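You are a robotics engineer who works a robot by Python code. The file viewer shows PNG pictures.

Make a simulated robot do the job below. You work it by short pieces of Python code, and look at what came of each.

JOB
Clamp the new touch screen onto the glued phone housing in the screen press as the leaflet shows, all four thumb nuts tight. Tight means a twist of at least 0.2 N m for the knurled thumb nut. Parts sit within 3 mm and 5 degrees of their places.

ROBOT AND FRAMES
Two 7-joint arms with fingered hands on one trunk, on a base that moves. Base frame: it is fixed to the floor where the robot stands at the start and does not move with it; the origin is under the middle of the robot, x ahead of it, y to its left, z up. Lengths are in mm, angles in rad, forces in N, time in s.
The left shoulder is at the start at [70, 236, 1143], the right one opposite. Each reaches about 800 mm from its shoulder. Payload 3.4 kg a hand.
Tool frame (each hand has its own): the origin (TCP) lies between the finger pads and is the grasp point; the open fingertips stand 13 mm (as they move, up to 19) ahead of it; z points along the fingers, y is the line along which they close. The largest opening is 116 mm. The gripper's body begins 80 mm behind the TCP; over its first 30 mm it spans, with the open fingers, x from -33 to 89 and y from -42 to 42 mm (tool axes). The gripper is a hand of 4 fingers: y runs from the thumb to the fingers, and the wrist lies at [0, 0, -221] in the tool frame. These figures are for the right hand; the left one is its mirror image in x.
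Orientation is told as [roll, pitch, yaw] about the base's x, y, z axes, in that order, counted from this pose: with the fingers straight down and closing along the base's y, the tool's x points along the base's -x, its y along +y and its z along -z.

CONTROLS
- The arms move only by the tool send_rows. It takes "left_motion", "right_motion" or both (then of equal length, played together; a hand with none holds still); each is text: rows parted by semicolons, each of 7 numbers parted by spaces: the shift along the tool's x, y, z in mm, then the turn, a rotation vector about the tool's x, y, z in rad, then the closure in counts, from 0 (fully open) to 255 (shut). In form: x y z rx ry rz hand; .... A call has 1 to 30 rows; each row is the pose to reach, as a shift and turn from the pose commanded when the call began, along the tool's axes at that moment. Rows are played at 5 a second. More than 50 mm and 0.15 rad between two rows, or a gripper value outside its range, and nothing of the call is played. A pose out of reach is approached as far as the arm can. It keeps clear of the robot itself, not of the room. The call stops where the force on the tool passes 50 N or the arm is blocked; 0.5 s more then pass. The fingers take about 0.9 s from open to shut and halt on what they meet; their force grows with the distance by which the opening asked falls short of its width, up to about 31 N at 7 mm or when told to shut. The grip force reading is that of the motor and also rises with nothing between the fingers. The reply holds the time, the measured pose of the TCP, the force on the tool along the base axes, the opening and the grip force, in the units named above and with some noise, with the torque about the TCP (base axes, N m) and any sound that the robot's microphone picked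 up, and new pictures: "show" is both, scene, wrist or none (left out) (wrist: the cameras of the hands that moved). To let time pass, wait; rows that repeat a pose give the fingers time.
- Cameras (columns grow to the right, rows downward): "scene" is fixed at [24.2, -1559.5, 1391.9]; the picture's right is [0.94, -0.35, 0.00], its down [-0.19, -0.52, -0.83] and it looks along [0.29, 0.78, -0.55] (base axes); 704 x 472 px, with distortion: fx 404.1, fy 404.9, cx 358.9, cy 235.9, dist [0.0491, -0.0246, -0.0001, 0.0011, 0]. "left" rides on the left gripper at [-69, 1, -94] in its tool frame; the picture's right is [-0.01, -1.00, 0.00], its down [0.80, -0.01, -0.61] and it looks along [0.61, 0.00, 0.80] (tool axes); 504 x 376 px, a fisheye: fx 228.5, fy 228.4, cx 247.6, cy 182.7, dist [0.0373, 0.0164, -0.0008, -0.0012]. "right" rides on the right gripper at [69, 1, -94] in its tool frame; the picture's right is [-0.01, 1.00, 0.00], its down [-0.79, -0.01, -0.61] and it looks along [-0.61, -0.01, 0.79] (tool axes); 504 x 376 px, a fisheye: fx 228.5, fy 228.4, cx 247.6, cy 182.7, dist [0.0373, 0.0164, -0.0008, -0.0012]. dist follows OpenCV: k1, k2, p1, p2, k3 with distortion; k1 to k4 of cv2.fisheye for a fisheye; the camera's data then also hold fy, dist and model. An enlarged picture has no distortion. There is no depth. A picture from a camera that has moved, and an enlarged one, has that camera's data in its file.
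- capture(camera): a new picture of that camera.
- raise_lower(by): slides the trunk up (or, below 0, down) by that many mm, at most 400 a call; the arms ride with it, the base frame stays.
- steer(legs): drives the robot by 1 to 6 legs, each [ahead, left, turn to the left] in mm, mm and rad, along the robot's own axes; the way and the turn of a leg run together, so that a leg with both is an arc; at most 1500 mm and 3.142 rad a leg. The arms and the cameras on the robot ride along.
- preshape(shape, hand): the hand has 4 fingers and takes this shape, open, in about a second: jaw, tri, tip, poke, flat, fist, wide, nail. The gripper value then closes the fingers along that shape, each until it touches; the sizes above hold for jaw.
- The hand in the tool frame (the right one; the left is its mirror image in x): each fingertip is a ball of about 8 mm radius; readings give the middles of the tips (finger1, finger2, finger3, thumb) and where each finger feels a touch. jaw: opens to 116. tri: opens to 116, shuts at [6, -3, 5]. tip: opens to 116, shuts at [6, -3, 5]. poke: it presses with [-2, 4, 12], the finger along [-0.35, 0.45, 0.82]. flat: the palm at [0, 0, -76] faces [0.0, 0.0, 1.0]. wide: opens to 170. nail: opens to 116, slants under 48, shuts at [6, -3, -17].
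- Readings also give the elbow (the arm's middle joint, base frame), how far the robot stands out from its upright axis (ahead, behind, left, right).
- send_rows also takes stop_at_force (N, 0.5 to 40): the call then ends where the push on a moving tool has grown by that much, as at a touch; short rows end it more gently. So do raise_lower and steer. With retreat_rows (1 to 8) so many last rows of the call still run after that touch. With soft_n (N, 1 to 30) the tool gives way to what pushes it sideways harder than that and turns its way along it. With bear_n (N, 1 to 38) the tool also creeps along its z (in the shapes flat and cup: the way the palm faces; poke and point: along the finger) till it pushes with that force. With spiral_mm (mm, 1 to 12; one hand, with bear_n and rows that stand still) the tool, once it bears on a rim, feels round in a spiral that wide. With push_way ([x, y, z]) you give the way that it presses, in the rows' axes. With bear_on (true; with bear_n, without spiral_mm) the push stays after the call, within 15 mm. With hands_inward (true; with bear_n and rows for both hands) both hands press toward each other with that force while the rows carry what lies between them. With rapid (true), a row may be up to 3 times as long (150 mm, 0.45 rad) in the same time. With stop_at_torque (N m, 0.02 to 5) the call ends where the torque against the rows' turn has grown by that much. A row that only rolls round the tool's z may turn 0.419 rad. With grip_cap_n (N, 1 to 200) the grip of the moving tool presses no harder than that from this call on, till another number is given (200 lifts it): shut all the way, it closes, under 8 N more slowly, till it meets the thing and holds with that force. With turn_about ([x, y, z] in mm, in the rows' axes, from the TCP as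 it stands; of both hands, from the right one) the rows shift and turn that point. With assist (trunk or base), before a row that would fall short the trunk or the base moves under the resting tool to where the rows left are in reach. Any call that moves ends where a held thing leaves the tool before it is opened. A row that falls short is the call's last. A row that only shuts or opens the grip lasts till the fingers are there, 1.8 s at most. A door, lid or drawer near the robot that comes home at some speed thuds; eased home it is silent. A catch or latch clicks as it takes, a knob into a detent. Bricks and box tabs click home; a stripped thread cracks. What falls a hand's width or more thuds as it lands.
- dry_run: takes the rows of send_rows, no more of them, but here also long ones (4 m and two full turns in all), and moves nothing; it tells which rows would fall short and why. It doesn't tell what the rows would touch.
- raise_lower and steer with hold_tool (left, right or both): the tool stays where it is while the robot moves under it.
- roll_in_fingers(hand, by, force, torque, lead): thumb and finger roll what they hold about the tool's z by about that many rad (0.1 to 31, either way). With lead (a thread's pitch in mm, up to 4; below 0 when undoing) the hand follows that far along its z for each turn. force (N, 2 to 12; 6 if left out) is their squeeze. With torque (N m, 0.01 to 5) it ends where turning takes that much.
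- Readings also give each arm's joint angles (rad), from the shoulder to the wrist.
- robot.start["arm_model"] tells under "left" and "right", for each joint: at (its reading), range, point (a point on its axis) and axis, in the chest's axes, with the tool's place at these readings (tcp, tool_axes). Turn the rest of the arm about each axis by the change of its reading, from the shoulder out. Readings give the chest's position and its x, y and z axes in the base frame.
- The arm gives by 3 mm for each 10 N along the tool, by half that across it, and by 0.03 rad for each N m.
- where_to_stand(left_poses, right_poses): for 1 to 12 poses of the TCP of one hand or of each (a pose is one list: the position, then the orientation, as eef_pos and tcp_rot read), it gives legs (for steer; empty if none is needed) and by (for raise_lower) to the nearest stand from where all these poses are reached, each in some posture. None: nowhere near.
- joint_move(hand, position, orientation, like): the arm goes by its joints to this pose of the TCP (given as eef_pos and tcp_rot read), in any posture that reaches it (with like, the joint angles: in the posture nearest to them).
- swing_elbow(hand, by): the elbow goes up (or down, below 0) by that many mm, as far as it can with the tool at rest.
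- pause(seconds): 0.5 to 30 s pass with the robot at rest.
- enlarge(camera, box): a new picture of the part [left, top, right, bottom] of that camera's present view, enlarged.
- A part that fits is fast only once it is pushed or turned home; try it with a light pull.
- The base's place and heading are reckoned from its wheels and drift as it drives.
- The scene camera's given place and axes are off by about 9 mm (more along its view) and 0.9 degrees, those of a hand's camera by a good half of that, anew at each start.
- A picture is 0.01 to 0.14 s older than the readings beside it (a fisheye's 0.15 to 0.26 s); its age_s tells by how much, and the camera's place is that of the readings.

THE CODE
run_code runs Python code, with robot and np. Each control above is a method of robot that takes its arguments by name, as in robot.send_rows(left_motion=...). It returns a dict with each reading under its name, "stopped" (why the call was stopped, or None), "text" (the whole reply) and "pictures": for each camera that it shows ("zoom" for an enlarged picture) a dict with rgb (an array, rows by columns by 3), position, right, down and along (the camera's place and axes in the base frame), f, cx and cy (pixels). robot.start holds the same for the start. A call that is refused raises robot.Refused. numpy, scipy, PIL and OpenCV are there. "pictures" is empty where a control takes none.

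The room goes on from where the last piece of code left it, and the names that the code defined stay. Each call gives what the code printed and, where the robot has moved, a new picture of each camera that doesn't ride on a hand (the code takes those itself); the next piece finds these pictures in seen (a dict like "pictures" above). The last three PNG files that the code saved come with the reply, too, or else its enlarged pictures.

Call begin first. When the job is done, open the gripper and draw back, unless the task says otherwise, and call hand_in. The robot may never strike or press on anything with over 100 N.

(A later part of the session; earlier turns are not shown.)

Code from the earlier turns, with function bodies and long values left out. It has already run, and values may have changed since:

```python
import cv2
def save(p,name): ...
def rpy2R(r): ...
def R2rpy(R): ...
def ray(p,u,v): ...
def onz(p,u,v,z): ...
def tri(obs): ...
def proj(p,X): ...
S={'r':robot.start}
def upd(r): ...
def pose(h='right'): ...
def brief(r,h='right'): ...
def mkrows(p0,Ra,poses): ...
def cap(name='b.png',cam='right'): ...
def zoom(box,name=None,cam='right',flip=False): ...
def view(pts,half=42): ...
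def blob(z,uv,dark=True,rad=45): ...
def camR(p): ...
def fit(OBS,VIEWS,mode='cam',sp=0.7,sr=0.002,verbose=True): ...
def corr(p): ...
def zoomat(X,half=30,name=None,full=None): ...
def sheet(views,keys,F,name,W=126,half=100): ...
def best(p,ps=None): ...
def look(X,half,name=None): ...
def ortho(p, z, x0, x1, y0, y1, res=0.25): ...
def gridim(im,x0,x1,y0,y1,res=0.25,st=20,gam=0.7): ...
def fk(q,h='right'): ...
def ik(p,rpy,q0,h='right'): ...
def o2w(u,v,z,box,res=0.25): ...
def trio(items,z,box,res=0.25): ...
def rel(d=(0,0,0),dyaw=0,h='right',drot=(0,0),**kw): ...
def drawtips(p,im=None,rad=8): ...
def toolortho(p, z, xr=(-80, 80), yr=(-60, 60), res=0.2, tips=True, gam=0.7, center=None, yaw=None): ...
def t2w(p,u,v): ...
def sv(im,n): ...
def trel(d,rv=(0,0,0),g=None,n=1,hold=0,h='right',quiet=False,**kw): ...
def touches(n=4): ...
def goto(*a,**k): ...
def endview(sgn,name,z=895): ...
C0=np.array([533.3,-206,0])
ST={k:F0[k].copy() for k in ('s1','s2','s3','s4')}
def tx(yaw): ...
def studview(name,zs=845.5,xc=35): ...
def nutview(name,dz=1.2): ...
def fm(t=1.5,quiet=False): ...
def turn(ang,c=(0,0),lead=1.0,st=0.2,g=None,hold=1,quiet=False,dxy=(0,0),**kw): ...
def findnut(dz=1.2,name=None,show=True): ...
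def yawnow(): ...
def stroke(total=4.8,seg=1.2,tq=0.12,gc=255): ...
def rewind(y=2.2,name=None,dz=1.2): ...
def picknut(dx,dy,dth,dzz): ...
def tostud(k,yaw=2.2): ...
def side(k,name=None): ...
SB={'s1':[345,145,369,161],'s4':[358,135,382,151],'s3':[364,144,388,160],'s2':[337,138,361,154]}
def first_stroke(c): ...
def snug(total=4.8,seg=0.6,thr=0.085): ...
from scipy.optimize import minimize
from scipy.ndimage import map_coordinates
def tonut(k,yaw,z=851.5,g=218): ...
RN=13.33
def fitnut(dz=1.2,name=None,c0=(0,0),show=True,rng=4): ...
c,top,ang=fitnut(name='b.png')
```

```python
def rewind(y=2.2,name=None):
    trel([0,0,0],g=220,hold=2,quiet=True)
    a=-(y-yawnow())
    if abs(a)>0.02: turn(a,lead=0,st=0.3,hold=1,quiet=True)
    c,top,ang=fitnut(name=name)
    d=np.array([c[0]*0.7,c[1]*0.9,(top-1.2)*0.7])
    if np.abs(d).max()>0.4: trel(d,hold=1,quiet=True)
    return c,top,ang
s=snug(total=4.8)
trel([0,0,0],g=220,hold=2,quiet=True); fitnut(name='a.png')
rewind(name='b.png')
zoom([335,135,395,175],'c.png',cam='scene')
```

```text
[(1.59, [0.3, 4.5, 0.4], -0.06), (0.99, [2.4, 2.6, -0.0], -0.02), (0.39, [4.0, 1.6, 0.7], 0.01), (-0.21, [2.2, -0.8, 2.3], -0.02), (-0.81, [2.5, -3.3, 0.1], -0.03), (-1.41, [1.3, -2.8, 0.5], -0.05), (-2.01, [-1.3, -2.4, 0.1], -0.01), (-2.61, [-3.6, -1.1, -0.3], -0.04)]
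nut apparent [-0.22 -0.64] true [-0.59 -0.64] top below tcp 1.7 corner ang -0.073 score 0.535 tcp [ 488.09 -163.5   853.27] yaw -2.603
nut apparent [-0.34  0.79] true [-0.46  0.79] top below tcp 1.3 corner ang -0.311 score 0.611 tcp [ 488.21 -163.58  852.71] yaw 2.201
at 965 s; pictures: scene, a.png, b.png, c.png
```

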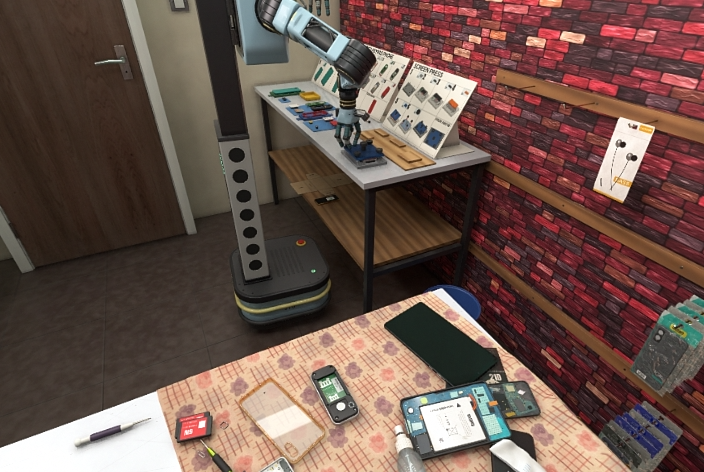

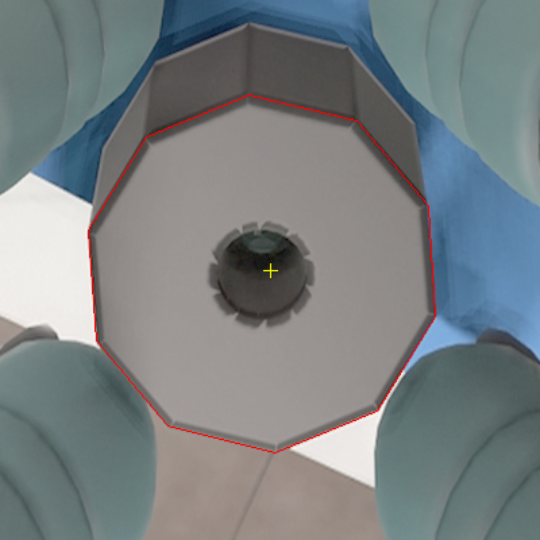

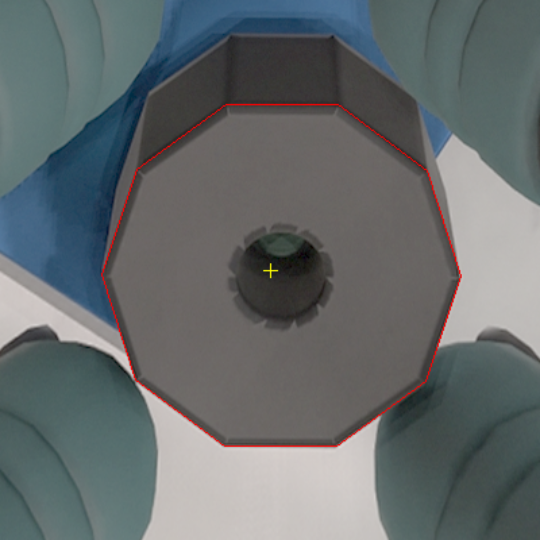

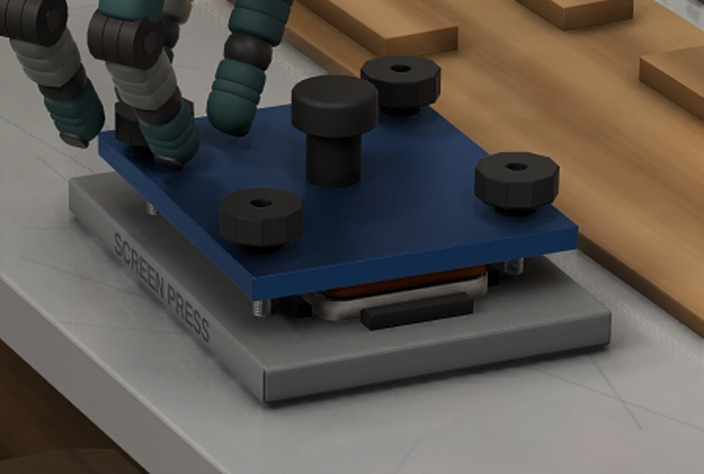

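```python
s=snug(total=2.4)
trel([0,0,0],g=220,hold=2,quiet=True); fitnut(name='a.png')
def onto(k,yaw=2.2,name=None):
    c,top,ang=tonut(k,yaw)
    trel([c[0]*0.7,c[1],top-1.8],n=10,hold=2,stop_at_force=3,quiet=True)
    return rewind(yawnow(),name)
onto('s4',name='b.png')
zoom([335,135,395,175],'c.png',cam='scene')
```

```text
[(1.6, [-1.4, 1.6, 0.2], -0.06), (1.0, [2.2, 3.6, -0.5], -0.01), (0.4, [-1.4, 0.4, -2.9], -0.01), (-0.2, [1.5, 1.5, -1.3], -0.03)]
nut apparent [1.28 0.12] true [1.31 0.12] top below tcp 1.2 corner ang 0.218 score 0.339 tcp [ 487.46 -163.28  852.08] yaw -0.2
nut apparent [-1.53 -0.43] true [ 0.19 -0.39] top below tcp 16.0 corner ang -0.023 score 0.643 tcp [ 574.16 -159.06  867.67] yaw 2.196
nut apparent [1.   0.05] true [0.34 0.04] top below tcp 2.0 corner ang -0.029 score 0.539 tcp [ 575.28 -159.31  853.57] yaw 2.196
at 994 s; pictures: scene, a.png, b.png, c.png
```

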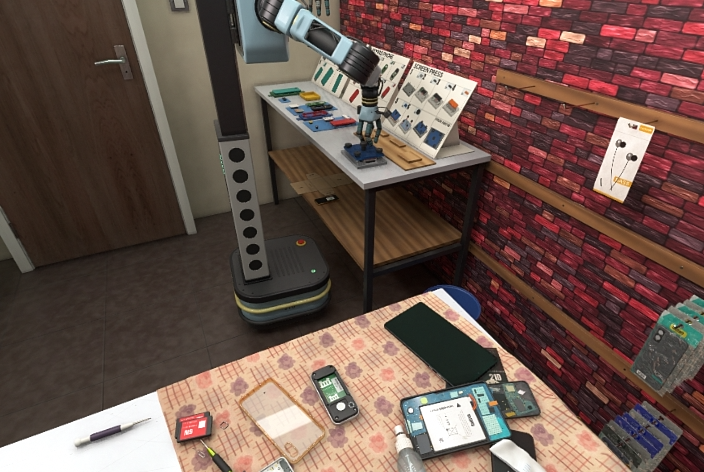

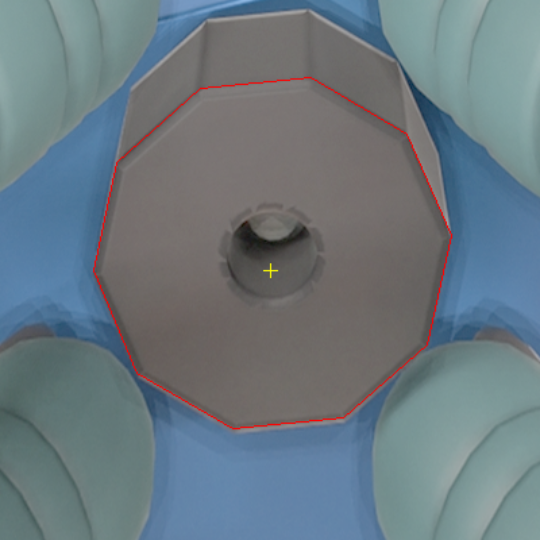

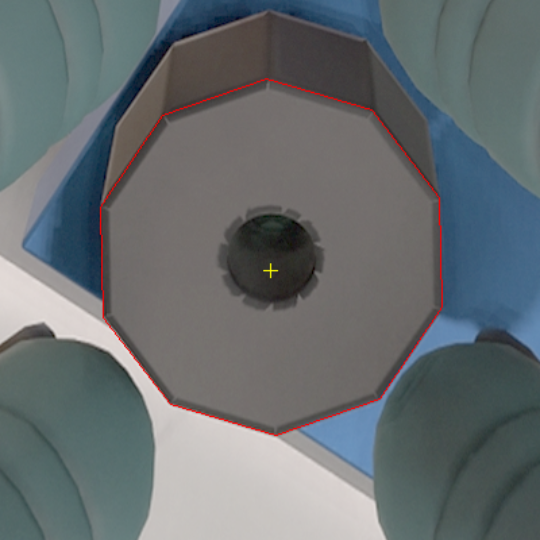

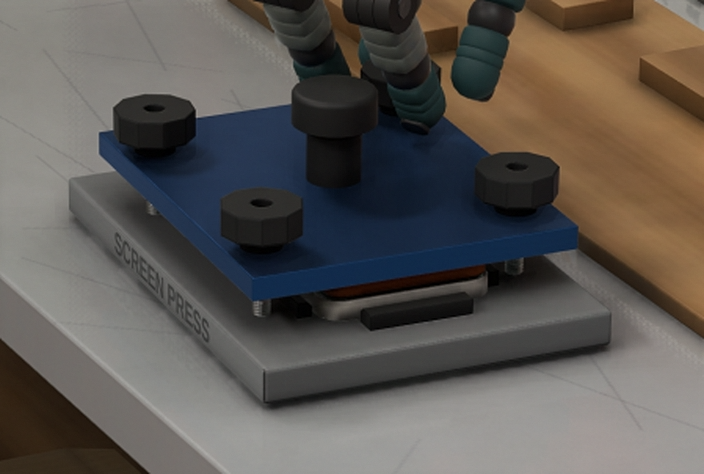

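```python
s=snug(total=4.8,seg=0.8)
if not s:
    rewind(); s=snug(total=2.4)
trel([0,0,0],g=220,hold=2,quiet=True); fitnut(name='a.png')
onto('s1')
s=snug(total=4.8,seg=0.8)
if not s:
    rewind(); s=snug(total=2.4)
trel([0,0,0],g=220,hold=2,quiet=True); fitnut(name='b.png')
zoom([335,135,395,175],'c.png',cam='scene')
```

```text
[(1.4, [-1.2, -1.0, 3.4], -0.01), (0.6, [1.7, -0.7, 3.4], -0.02), (-0.2, [-1.1, -1.0, 3.1], 0.01), (-1.0, [-2.3, -1.5, 0.2], -0.05), (-1.8, [-3.2, -0.6, -0.4], -0.01), (-2.6, [-1.1, -0.8, -0.8], -0.01)]
nut apparent [1.72 0.68] true [0.83 0.67] top below tcp 2.3 corner ang 0.305 score 0.493 tcp [ 575.31 -158.61  853.68] yaw 2.198
   [(1.6, [-1.0, -1.3, -0.0], -0.03), (1.0, [-0.7, -0.6, 0.2], -0.04), (0.4, [-0.0, -2.5, -0.6], -0.03), (-0.2, [-0.3, -3.3, -1.2], -0.02)]
nut apparent [ 1.89 -0.19] true [ 1.67 -0.19] top below tcp 1.5 corner ang 0.235 score 0.500 tcp [ 575.88 -158.3   852.24] yaw -0.198
nut apparent [-0.04  0.73] true [1.05 0.73] top below tcp 16.9 corner ang -0.298 score 0.639 tcp [ 492.24 -253.27  868.86] yaw 2.199
nut apparent [1.88 0.89] true [0.7 0.9] top below tcp 2.7 corner ang -0.301 score 0.635 tcp [ 492.5  -252.98  854.1 ] yaw 2.199
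   [(1.4, [0.4, 0.1, -0.7], -0.03), (0.6, [0.7, 2.4, 0.0], 0.0), (-0.2, [-1.0, -0.2, -0.9], -0.03), (-1.0, [-0.5, -0.2, 0.5], 0.0), (-1.8, [-1.7, -0.1, 0.3], -0.03), (-2.6, [-1.3, 0.4, -0.7], -0.01)]
nut apparent [0.9  0.69] true [0.83 0.69] top below tcp 1.3 corner ang 0.017 score 0.550 tcp [ 491.51 -253.03  852.53] yaw 2.199
   [(1.6, [-1.8, 1.9, -0.9], -0.04), (1.0, [-0.7, 3.5, 0.4], -0.04), (0.4, [-1.9, 0.5, -0.4], 0.01), (-0.2, [-0.4, -0.9, 0.1], -0.02)]
nut apparent [ 0.83 -0.9 ] true [ 0.97 -0.9 ] top below tcp 1.0 corner ang -0.097 score 0.324 tcp [ 491.49 -252.89  852.79] yaw -0.199
at 1093 s; pictures: scene, a.png, b.png, c.png
```

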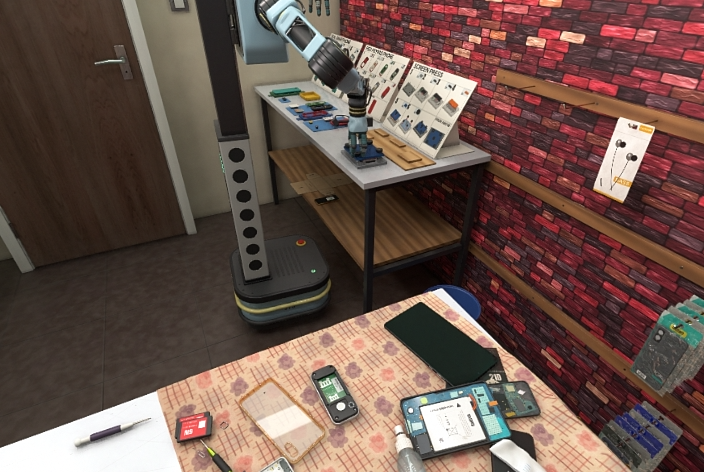

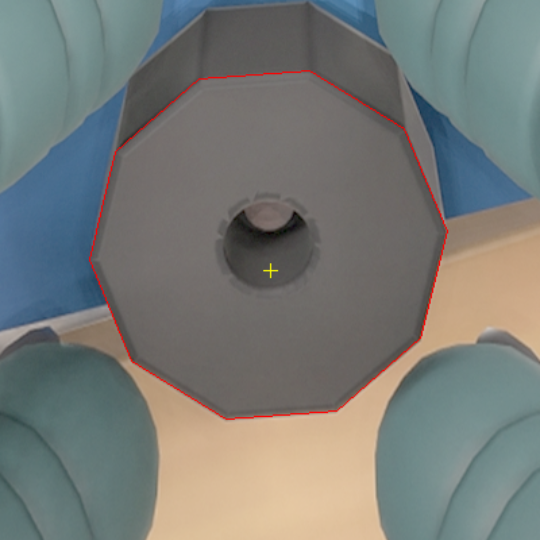

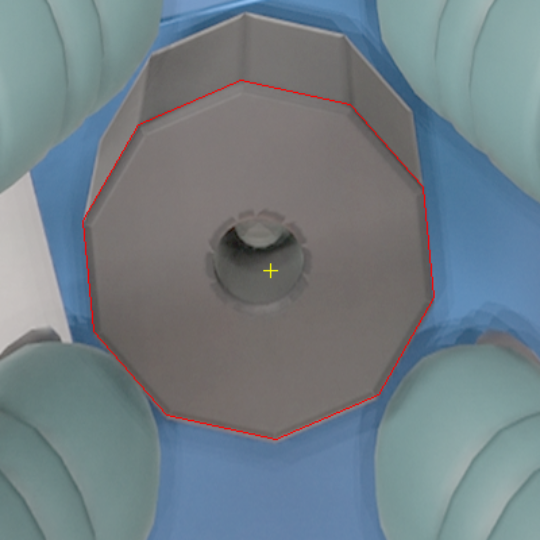

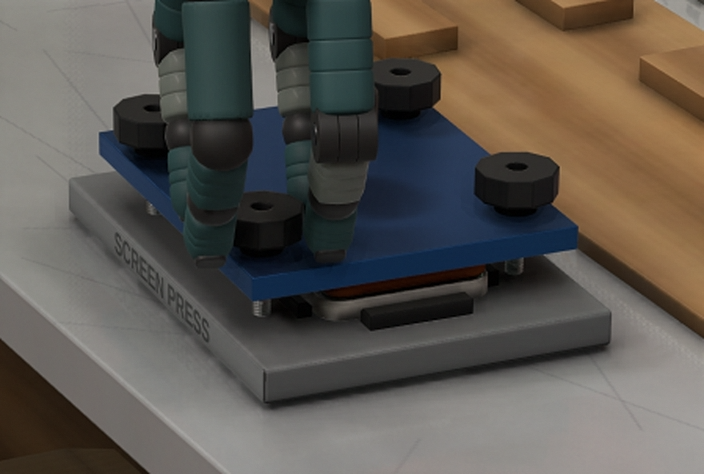

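```python
TOT=dict(s1=21.6,s2=21.6,s3=22.8,s4=21.6)
def more(k,amount=2.4,go=True,name=None):
    if go: onto(k,1.2)
    else: rewind(1.2)
    y0=yawnow(); s=snug(total=amount,seg=0.4); TOT[k]+=y0-yawnow()
    trel([0,0,0],g=220,hold=2,quiet=True); fitnut(name=name); print(k,'total',round(TOT[k],2),'snug',s); return s
more('s1',go=False,name='a.png'); more('s4',name='b.png')
zoom([335,135,395,175],'c.png',cam='scene')
```

```text
nut apparent [ 1.69 -0.07] true [ 1.64 -0.08] top below tcp 1.3 corner ang 0.061 score 0.346 tcp [ 492.28 -252.55  852.11] yaw 1.198
  stop: None
   [(0.8, [-4.4, 0.8, 0.2], -0.05), (0.41, [-3.4, 2.7, -0.1], -0.01), (0.0, [0.8, 1.9, -0.6], -0.02), (-0.4, [1.7, 2.4, 0.7], -0.05), (-0.8, [3.1, 0.2, -0.5], -0.11)]
nut apparent [0.79 0.84] true [0.78 0.84] top below tcp 1.2 corner ang 0.052 score 0.449 tcp [ 491.54 -254.29  850.58] yaw -0.797
s1 total 23.59 snug True
nut apparent [-0.24 -0.34] true [ 0.5  -0.33] top below tcp 17.4 corner ang -0.253 score 0.601 tcp [ 574.28 -158.58  867.47] yaw 1.192
nut apparent [0.41 0.46] true [0.21 0.46] top below tcp 1.5 corner ang -0.256 score 0.582 tcp [ 575.33 -159.2   852.46] yaw 1.192
  stop: None
   [(0.8, [0.6, 2.2, 0.1], -0.06), (0.4, [2.0, 1.7, 0.8], -0.05), (-0.0, [3.6, 1.2, -0.1], -0.08), (-0.4, [4.1, 0.5, 0.4], -0.09)]
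nut apparent [2.06 0.4 ] true [1.9 0.4] top below tcp 1.4 corner ang -0.202 score 0.470 tcp [ 575.64 -159.49  852.48] yaw -0.402
s4 total 23.2 snug True
at 1139 s; pictures: scene, a.png, b.png, c.png
```

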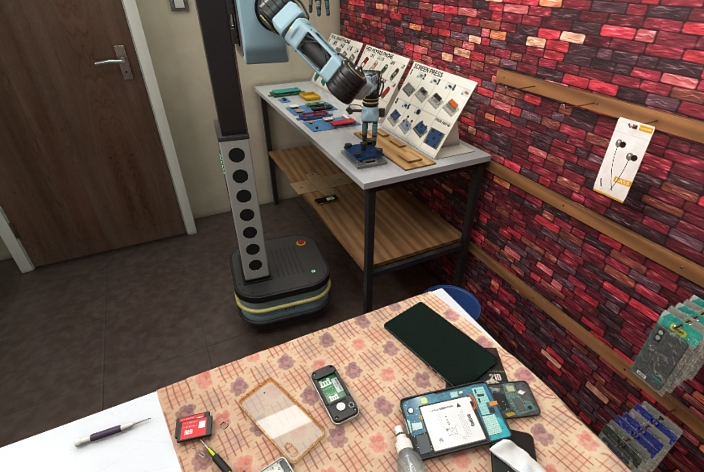

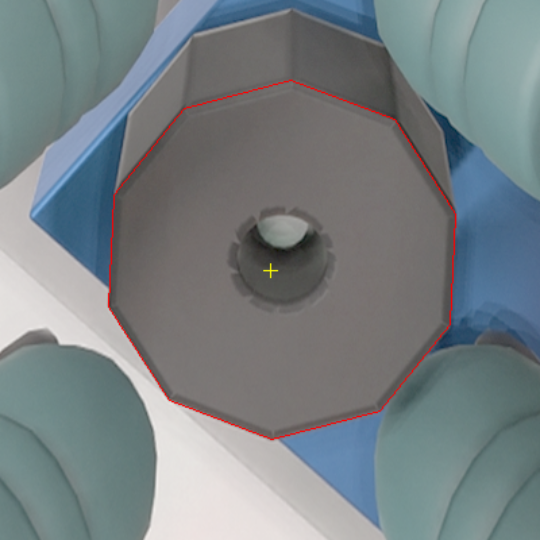

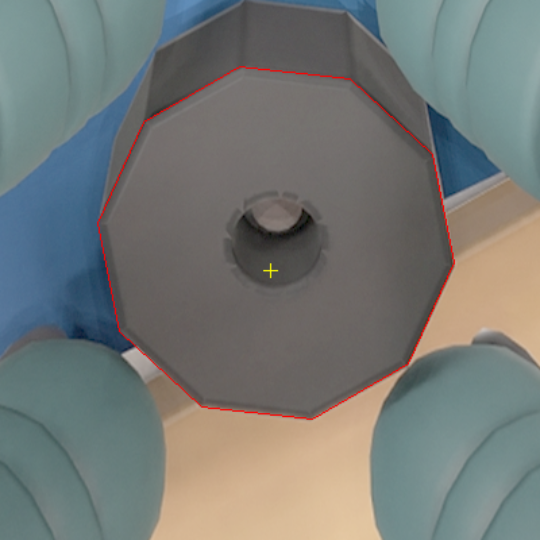

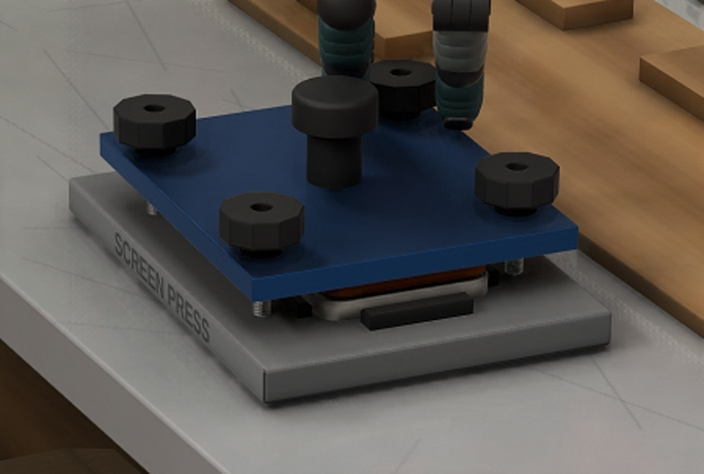

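```python
more('s2',3.2,name='a.png'); more('s3',3.2,name='b.png')
zoom([335,135,395,175],'c.png',cam='scene')
```

```text
nut apparent [0.42 0.34] true [0.45 0.34] top below tcp 18.5 corner ang -0.274 score 0.517 tcp [ 487.56 -163.44  869.32] yaw 1.199
nut apparent [1.14 0.56] true [0.7  0.55] top below tcp 1.8 corner ang -0.270 score 0.524 tcp [ 486.63 -163.35  851.57] yaw 1.199
  stop: None
   [(0.8, [-0.8, -0.5, -0.4], -0.03), (0.4, [1.5, -1.3, -1.0], -0.04), (0.0, [0.5, -2.3, -0.2], -0.04), (-0.4, [-0.5, -2.1, 0.5], -0.03), (-0.8, [2.8, 0.2, -0.0], -0.04), (-1.2, [1.8, -2.6, -0.4], -0.06), (-1.6, [0.6, 2.0, 0.1], -0.02), (-2.0, [-1.6, 1.3, -0.3], -0.11)]
nut apparent [ 0.69 -0.45] true [ 0.5  -0.45] top below tcp 1.4 corner ang 0.096 score 0.628 tcp [ 488.03 -163.37  851.55] yaw -2.005
s2 total 24.8 snug True
nut apparent [ 0.38 -0.79] true [ 0.43 -0.79] top below tcp 18.4 corner ang 0.260 score 0.532 tcp [ 578.97 -248.73  868.43] yaw 1.199
nut apparent [ 0.3  -0.33] true [ 0.58 -0.33] top below tcp 0.9 corner ang 0.265 score 0.438 tcp [ 579.04 -248.95  851.98] yaw 1.199
  stop: None
   [(0.8, [1.0, -1.5, 2.5], -0.06), (0.4, [1.4, -0.8, 2.4], -0.09)]
nut apparent [ 1.21 -0.62] true [ 0.99 -0.63] top below tcp 1.5 corner ang 0.139 score 0.447 tcp [ 579.39 -248.53  851.9 ] yaw 0.399
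s3 total 23.6 snug True
at 1199 s; pictures: scene, a.png, b.png, c.png
```

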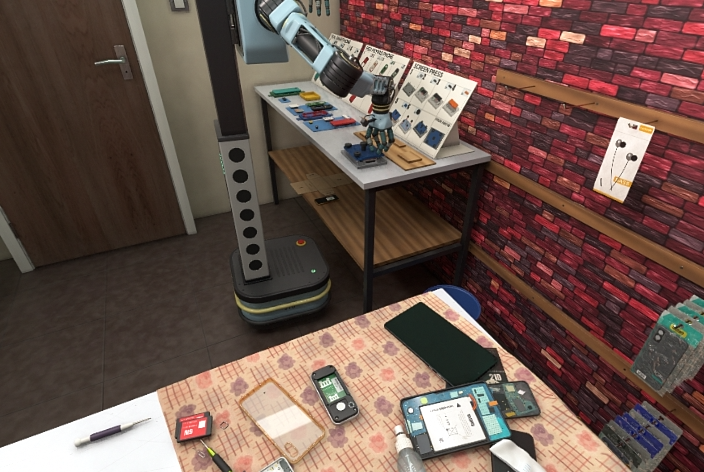

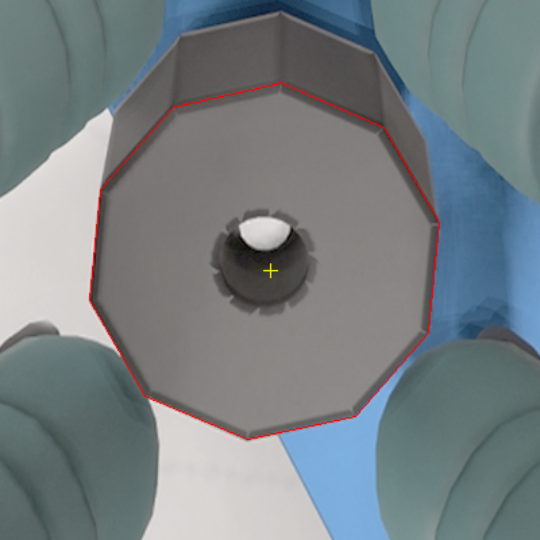

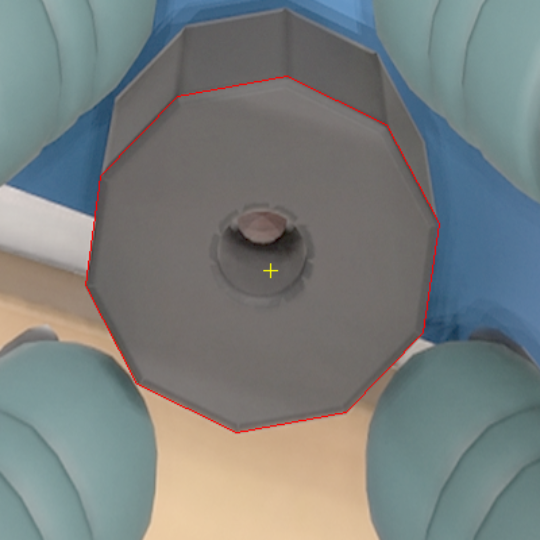

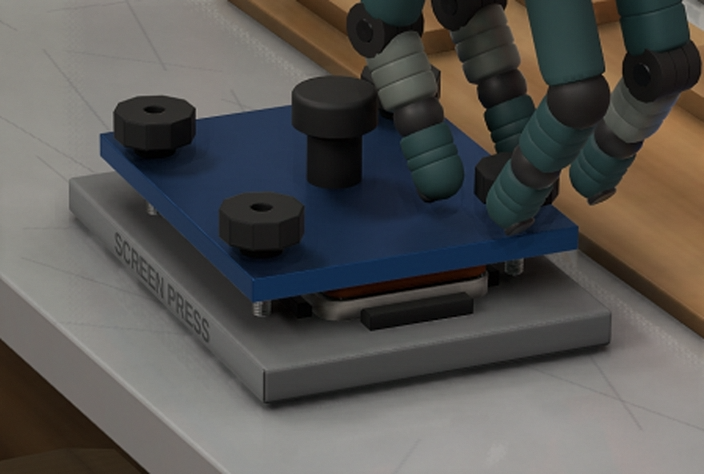

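```python
rewind(1.2); F0_,T0_=fm(3)
trel([0,0,0],g=255,hold=2,quiet=True); fm(1.5)
for i in range(12):
    r=turn(0.12,st=0.04,stop_at_torque=0.3,quiet=True); F,T=fm(1.5,True); print(round(yawnow(),2),np.round(F,1),round(float(T[2]),3),r['stopped'],S['r']['right_grasp_force'])
    if T[2]<-0.2 or r['stopped']: break
trel([0,0,0],g=220,hold=2,quiet=True); fitnut(name='a.png')
zoom([335,135,395,175],'c.png',cam='scene')
```

```text
nut apparent [-0.23 -0.2 ] true [ 0.2 -0.2] top below tcp 0.7 corner ang -0.307 score 0.419 tcp [ 578.63 -249.86  851.42] yaw 1.196
pos [ 578.9 -249.2  851. ] Ftool [-0.65 -0.28 -0.2 ] Ttool [-0.007, -0.019, 0.04]
pos [ 579.1 -248.2  851. ] Ftool [-2.68  0.84 -0.2 ] Ttool [-0.015, -0.037, -0.02]
1.08 [-2.3  0.9 -1.1] 0.01 None 21.6
0.96 [-0.7 -2.3  1. ] -0.03 None 30.9
0.84 [ 1.2 -0.9 -0.1] -0.07 None 30.7
0.72 [ 1.3 -1.1  0.1] -0.1 None 30.7
0.6 [ 1.3 -1.3  0.2] -0.12 None 31.1
0.49 [-0.1 -1.7  0.1] -0.08 None 31.0
0.36 [ 0.  -0.4 -0.4] -0.11 None 31.0
0.24 [ 1.4  2.2 -0.4] -0.06 None 31.5
0.12 [-0.8  4.3 -0.6] -0.08 None 31.0
0.01 [ 1.3  1.9 -3. ] -0.11 None 30.8
-0.12 [ 1.2  3.5 -3.8] -0.12 None 31.1
-0.24 [ 1.6  2.3 -2.1] -0.12 None 30.5
nut apparent [ 2.1  -0.29] true [ 1.61 -0.3 ] top below tcp 1.8 corner ang -0.303 score 0.521 tcp [ 580.08 -248.34  852.14] yaw -0.246
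at 1242 s; pictures: scene, a.png, c.png
```

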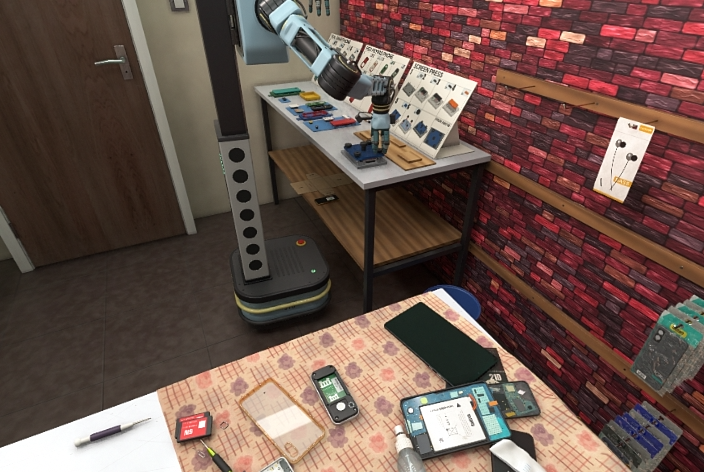

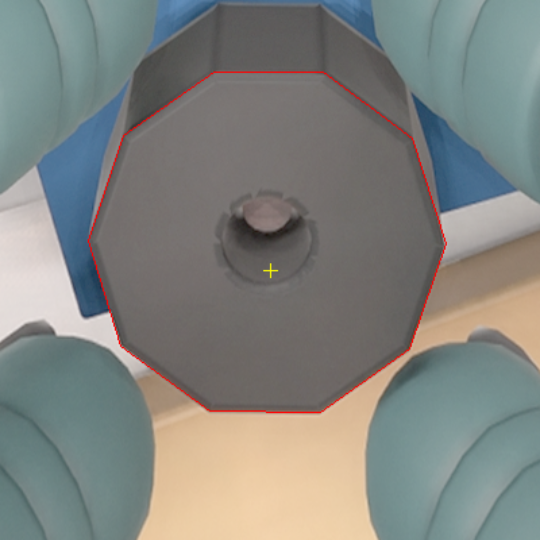

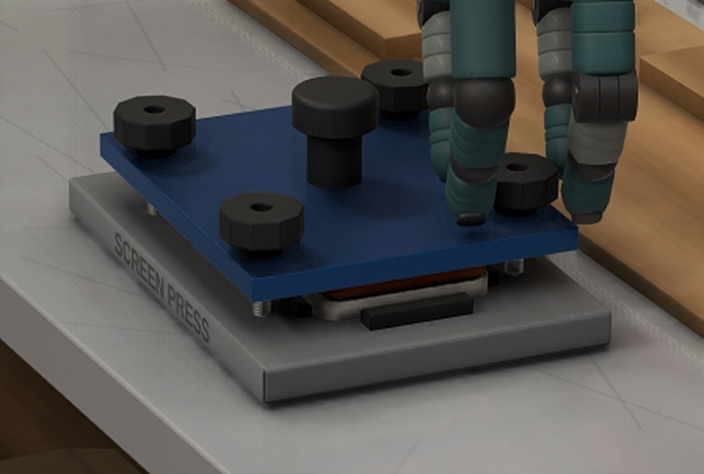

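```python
def wrap(a,p=2*np.pi): return (a+p/2)%p-p/2
def avg(n=6):
    Fs=[];Ts=[]
    for i in range(n): F,T=fm(0.5,True); Fs.append(F);Ts.append(T)
    return np.mean(Fs,0),np.mean(Ts,0)
def pinch_pose(k,off=0.45):
    # tool +x toward the knob, turned a bit back
    d=C0[:2]-ST[k][:2]; yaw=np.arctan2(-d[1],-d[0])+off
    yaw=wrap(yaw+0.3)-0.3
    return yaw
for k in ST: print(k,pinch_pose(k))
def onto_pinch(k,yaw,name=None):
    P,_=pose()
    if P[2]<885: trel([0,0,P[2]-893],n=6,quiet=True)
    t=ST[k]+[-0.4,0.5,0]-19*tx(yaw); t[2]=893
    goto(t,[0,0.001,yaw],step=20,g=165,quiet=True)
    trel([0,0,20],n=4,hold=2,quiet=True,stop_at_force=3)
    c,top,ang=fitnut(dz=22.5,c0=(19,0))
    upd(robot.send_rows(right_motion='; '.join('%.2f %.2f 0 0 0 %.4f 165'%((c[0]-19)*i/3,c[1]*i/3,ang*i/3) for i in (1,2,3,3)),turn_about=[19.,0,0]))
    r=trel([0,0,top-1.5],n=12,hold=2,stop_at_force=3,quiet=True); assert not r['stopped']
    c,top,ang=fitnut(dz=1.2,c0=(19,0),name=name)
    return c,top,ang
onto_pinch('s3',pinch_pose('s3'),'a.png'); cap('b.png')
zoom([335,125,410,175],'c.png',cam='scene')
```

```text
s1 -1.838733167498358
s2 -3.436673268367678
s3 -0.2985060219407611
s4 1.287438313814756
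nut apparent [19.26  1.21] true [19.46  1.21] top below tcp 22.1 corner ang 0.285 score 0.571 tcp [ 596.57 -254.83  871.71] yaw -0.293
nut apparent [19.49 -0.39] true [21.31 -0.35] top below tcp -1.8 corner ang -0.010 score 0.519 tcp [ 594.52 -258.94  851.72] yaw -0.578
at 1251 s; pictures: scene, a.png, b.png, c.png
```

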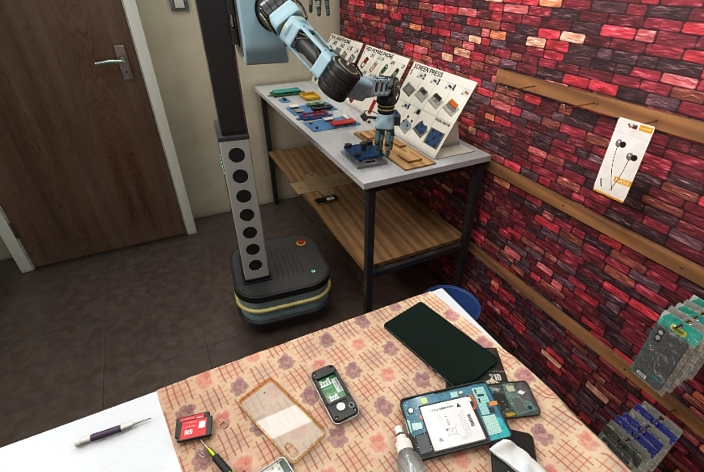

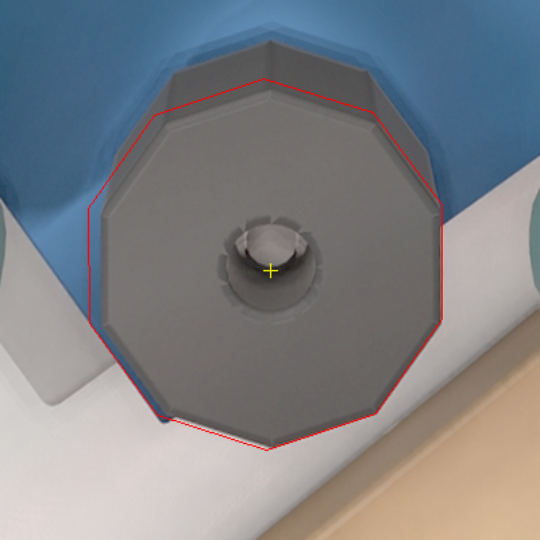

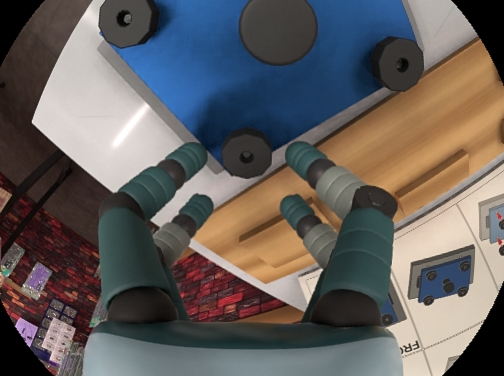

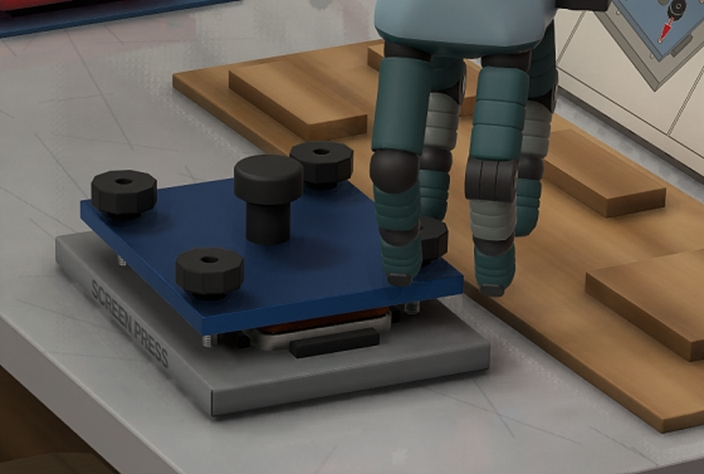

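```python
def nutT(b=(0,0),n=4):
    F,T=avg(n); F=F-b[0]; T=T-b[1]; return F,T[2]-0.019*F[1]
def tighten(target=0.27,maxang=1.1,step=0.08):
    b=avg(8); print('bias',np.round(b[0],2),np.round(b[1],3).tolist())
    trel([0,0,0],g=198,hold=1,quiet=True); r=trel([0,0,0],g=222,hold=3,grip_cap_n=200); 
    F,Tn=nutT(b); print('gripped',np.round(F,1),round(float(Tn),3))
    done=0
    while done<maxang:
        d=np.clip(F[:2]*0.08,-0.4,0.4) if np.abs(F[:2]).max()>2 else (0,0)
        r=turn(step,(19,0),st=0.03,dxy=d,quiet=True,stop_at_torque=0.3); done+=step
        F,Tn=nutT(b); print(round(done,2),yawnow(),np.round(F,1),round(float(Tn),3),r['stopped'],S['r']['right_grasp_force'])
        if -Tn>target:
            F,Tn=nutT(b,10); print('  mean of 10:',np.round(F,1),round(float(Tn),3))
            if -Tn>target-0.01: return True,b
        if np.abs(F).max()>15: break
    return False,b
ok,b=tighten(target=0.2,maxang=0.7)
cap('b.png'); zoom([335,135,395,175],'c.png',cam='scene')
```

```text
bias [-0.05  0.13  0.27] [0.007, -0.009, -0.006]
t 1258.3 stop None pos [593.6, -258.6, 851.1] rot [0.0, 0.002, -0.579] F [-0.6, 0.4, -0.2] T [-0.02, -0.01, -0.03] gap 18.9 gf 17.8
    right joints allow a turn about the tool's z of: [4.189, -2.793] | right_touch: [[18.7, 13.6, 3.0], -, -, [18.1, -11.5, 4.0]]
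gripped [ 0.5 -0.1  0.2] 0.01
0.08 -0.654 [ 0.4 -0.7  0. ] -0.068 None 12.9
0.16 -0.734 [ 1.1 -0.7 -0.5] -0.148 None 12.7
0.24 -0.816 [ 0.5 -0.2 -0.1] -0.145 None 12.2
0.32 -0.89 [ 0.5  0.1 -0.3] -0.148 None 13.0
0.4 -0.974 [ 0.4 -0.5 -0.6] -0.154 None 13.7
0.48 -1.052 [-0.9 -1.7 -0.3] -0.171 None 13.4
0.56 -1.131 [ 1.1 -1.  -0.3] -0.173 None 12.4
0.64 -1.208 [ 0.7 -0.1 -0.4] -0.194 None 13.4
0.72 -1.296 [-0.8  1.6 -1.5] -0.175 None 13.0
at 1291 s; pictures: scene, b.png, c.png
```

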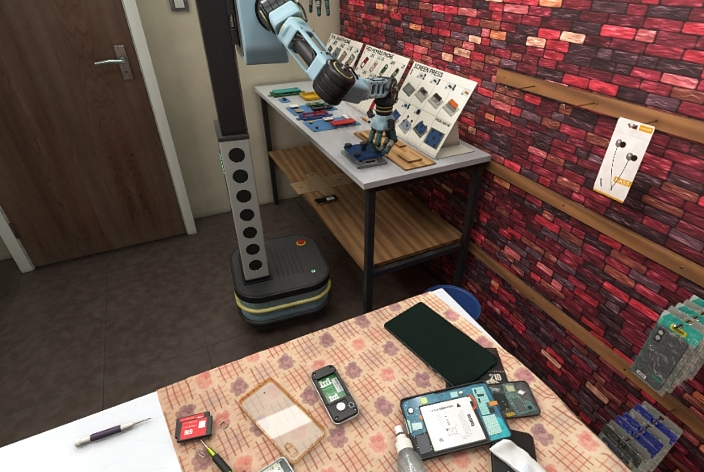

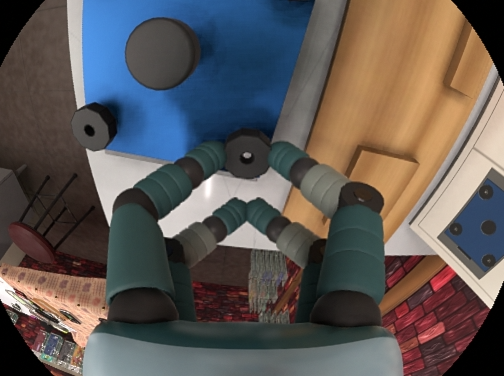

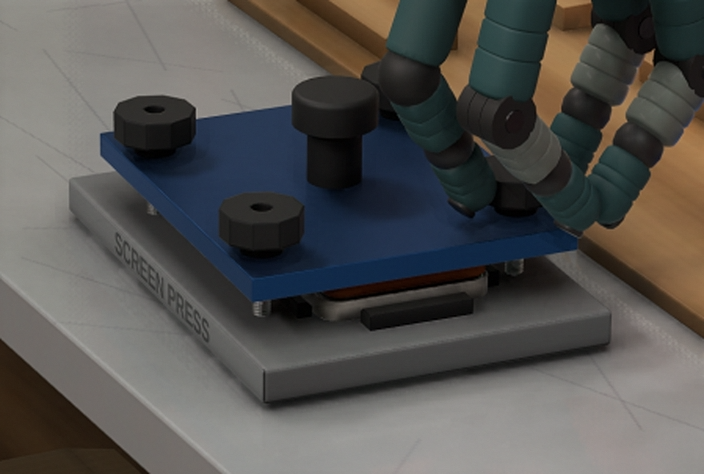

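```python
print(S['r']['right_fingertips'],S['r'].get('right_touch'),S['r']['right_finger_gap'])
fitnut(dz=1.2,c0=(19,0),name='a.png',rng=2)
r=trel([0,0,0],g=255,hold=3); print(r['right_fingertips']); print(nutT(b,6))
fitnut(dz=1.2,c0=(19,0),name='b.png',rng=2)
```

```text
[[19.4, 18.1, 4.5], [-19.0, 5.8, 0.3], [-19.9, -5.2, 0.8], [18.5, -16.9, 3.9]] [[18.2, 12.6, 5.0], None, None, [20.4, -12.3, 4.5]] 17.8
nut apparent [18.92  0.28] true [19.22  0.28] top below tcp 0.7 corner ang -0.185 score 0.412 tcp [ 584.27 -266.61  851.14] yaw -1.296
t 1293.1 stop None pos [582.7, -265.0, 850.9] rot [-0.006, -0.003, -1.292] F [1.4, -1.3, 0.4] T [0.03, -0.08, 0.19] gap 18.4 gf 31.1
    right joints allow a turn about the tool's z of: [3.491, -3.491] | right_touch: [[17.6, 13.5, 4.1], -, -, [19.2, -11.7, 2.6]]
[[18.6, 17.6, 4.0], [-19.2, 4.8, 0.3], [-19.1, -5.3, 0.9], [18.6, -16.3, 3.5]]
(array([-0.79,  0.18, -0.16]), np.float64(-0.1853769930706342))
nut apparent [18.68  0.56] true [18.58  0.56] top below tcp 1.4 corner ang -0.161 score 0.394 tcp [ 584.   -266.76  850.8 ] yaw -1.292
at 1297 s; pictures: scene, a.png, b.png
```

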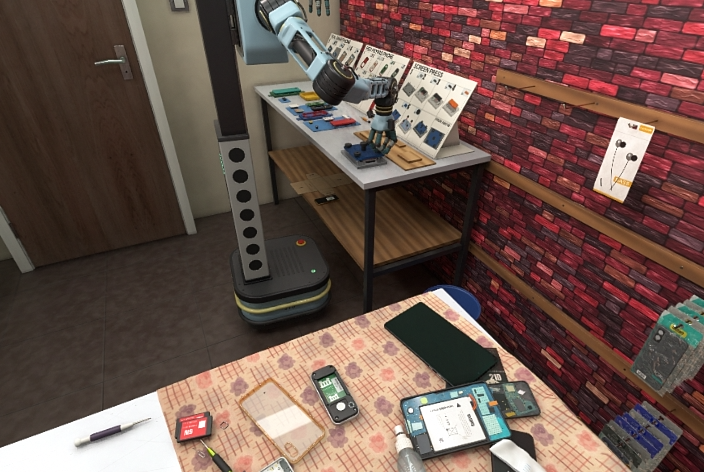

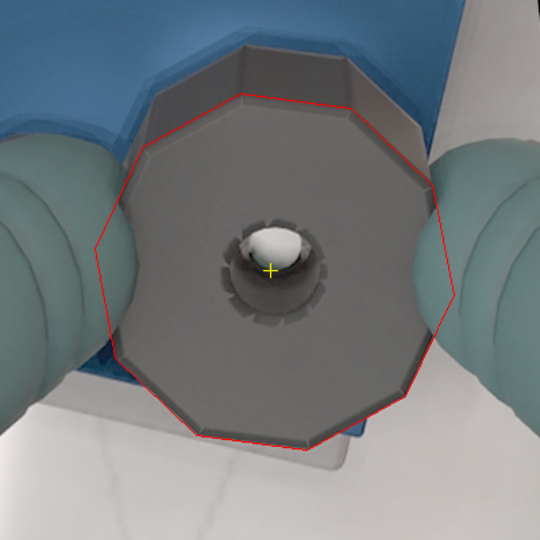

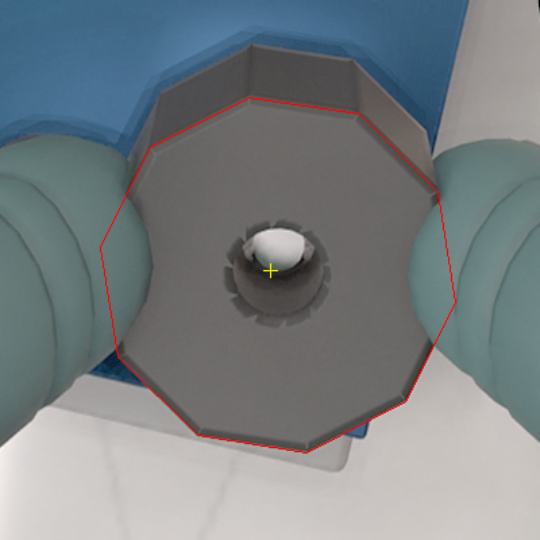

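```python
LOG={k:[] for k in ST}; LOG['s3'].append(0.185)
def release():
    turn(-0.05,(19,0),st=0.03,lead=0,quiet=True); trel([0,0,0],g=165,hold=3,quiet=True)
def tighten(k,target=0.27,maxang=0.95,step=0.1,name='b.png'):
    b=avg(10)
    trel([0,0,0],g=198,hold=1,quiet=True); r=trel([0,0,0],g=255,hold=3,grip_cap_n=200,quiet=True)
    F,Tn=nutT(b); out=[('grip',r['right_grasp_force'],np.round(F,1).tolist(),round(float(Tn),3))]
    a0=fitnut(dz=1.2,c0=(19,0),rng=2,show=False)[2]
    done=0; ok=False
    while done<maxang-1e-6:
        d=np.clip(F[:2]*0.08,-0.4,0.4) if np.abs(F[:2]).max()>2 else (0,0)
        r=turn(step,(19,0),st=0.03,dxy=d,quiet=True,stop_at_torque=0.3); done+=step
        F,Tn=nutT(b); out.append((round(done,2),round(float(np.abs(F).max()),1),round(float(Tn),3))+((r['stopped'],) if r['stopped'] else ()))
        if -Tn>target-0.01:
            F,Tn=nutT(b,12); out.append(('mean',round(float(Tn),3)))
            if -Tn>target-0.005: ok=True; break
        if np.abs(F).max()>15: break
    a1=fitnut(dz=1.2,c0=(19,0),rng=2,show=False,name=name)[2]
    print(k,out,'lag %.3f'%wrap(a0-a1,np.pi/5),'yaw',yawnow()); LOG[k].append(round(float(-Tn),3))
    release(); return ok
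PY={'s1':-1.59,'s2':2.3,'s3':-0.15,'s4':1.35}
release()
onto_pinch('s2',PY['s2'],'a.png')
tighten('s2',0.2)
zoom([335,135,395,175],'c.png',cam='scene')
```

```text
nut apparent [17.93 -0.8 ] true [17.55 -0.81] top below tcp 23.2 corner ang 0.000 score 0.582 tcp [ 474.72 -151.58  873.  ] yaw 2.298
nut apparent [20.24  0.3 ] true [19.42  0.3 ] top below tcp 2.6 corner ang 0.000 score 0.663 tcp [ 475.16 -148.97  851.72] yaw 2.298
s2 [('grip', 31.4, [-4.3, -0.2, -0.3], -0.029), (0.1, 6.6, -0.119), (0.2, 5.9, -0.125), (0.3, 4.5, -0.135), (0.4, 5.6, -0.124), (0.5, 5.4, -0.178), (0.6, 4.1, -0.169), (0.7, 5.6, -0.209), ('mean', -0.221)] lag 0.280 yaw 1.611
at 1362 s; pictures: scene, a.png, b.png, c.png
```

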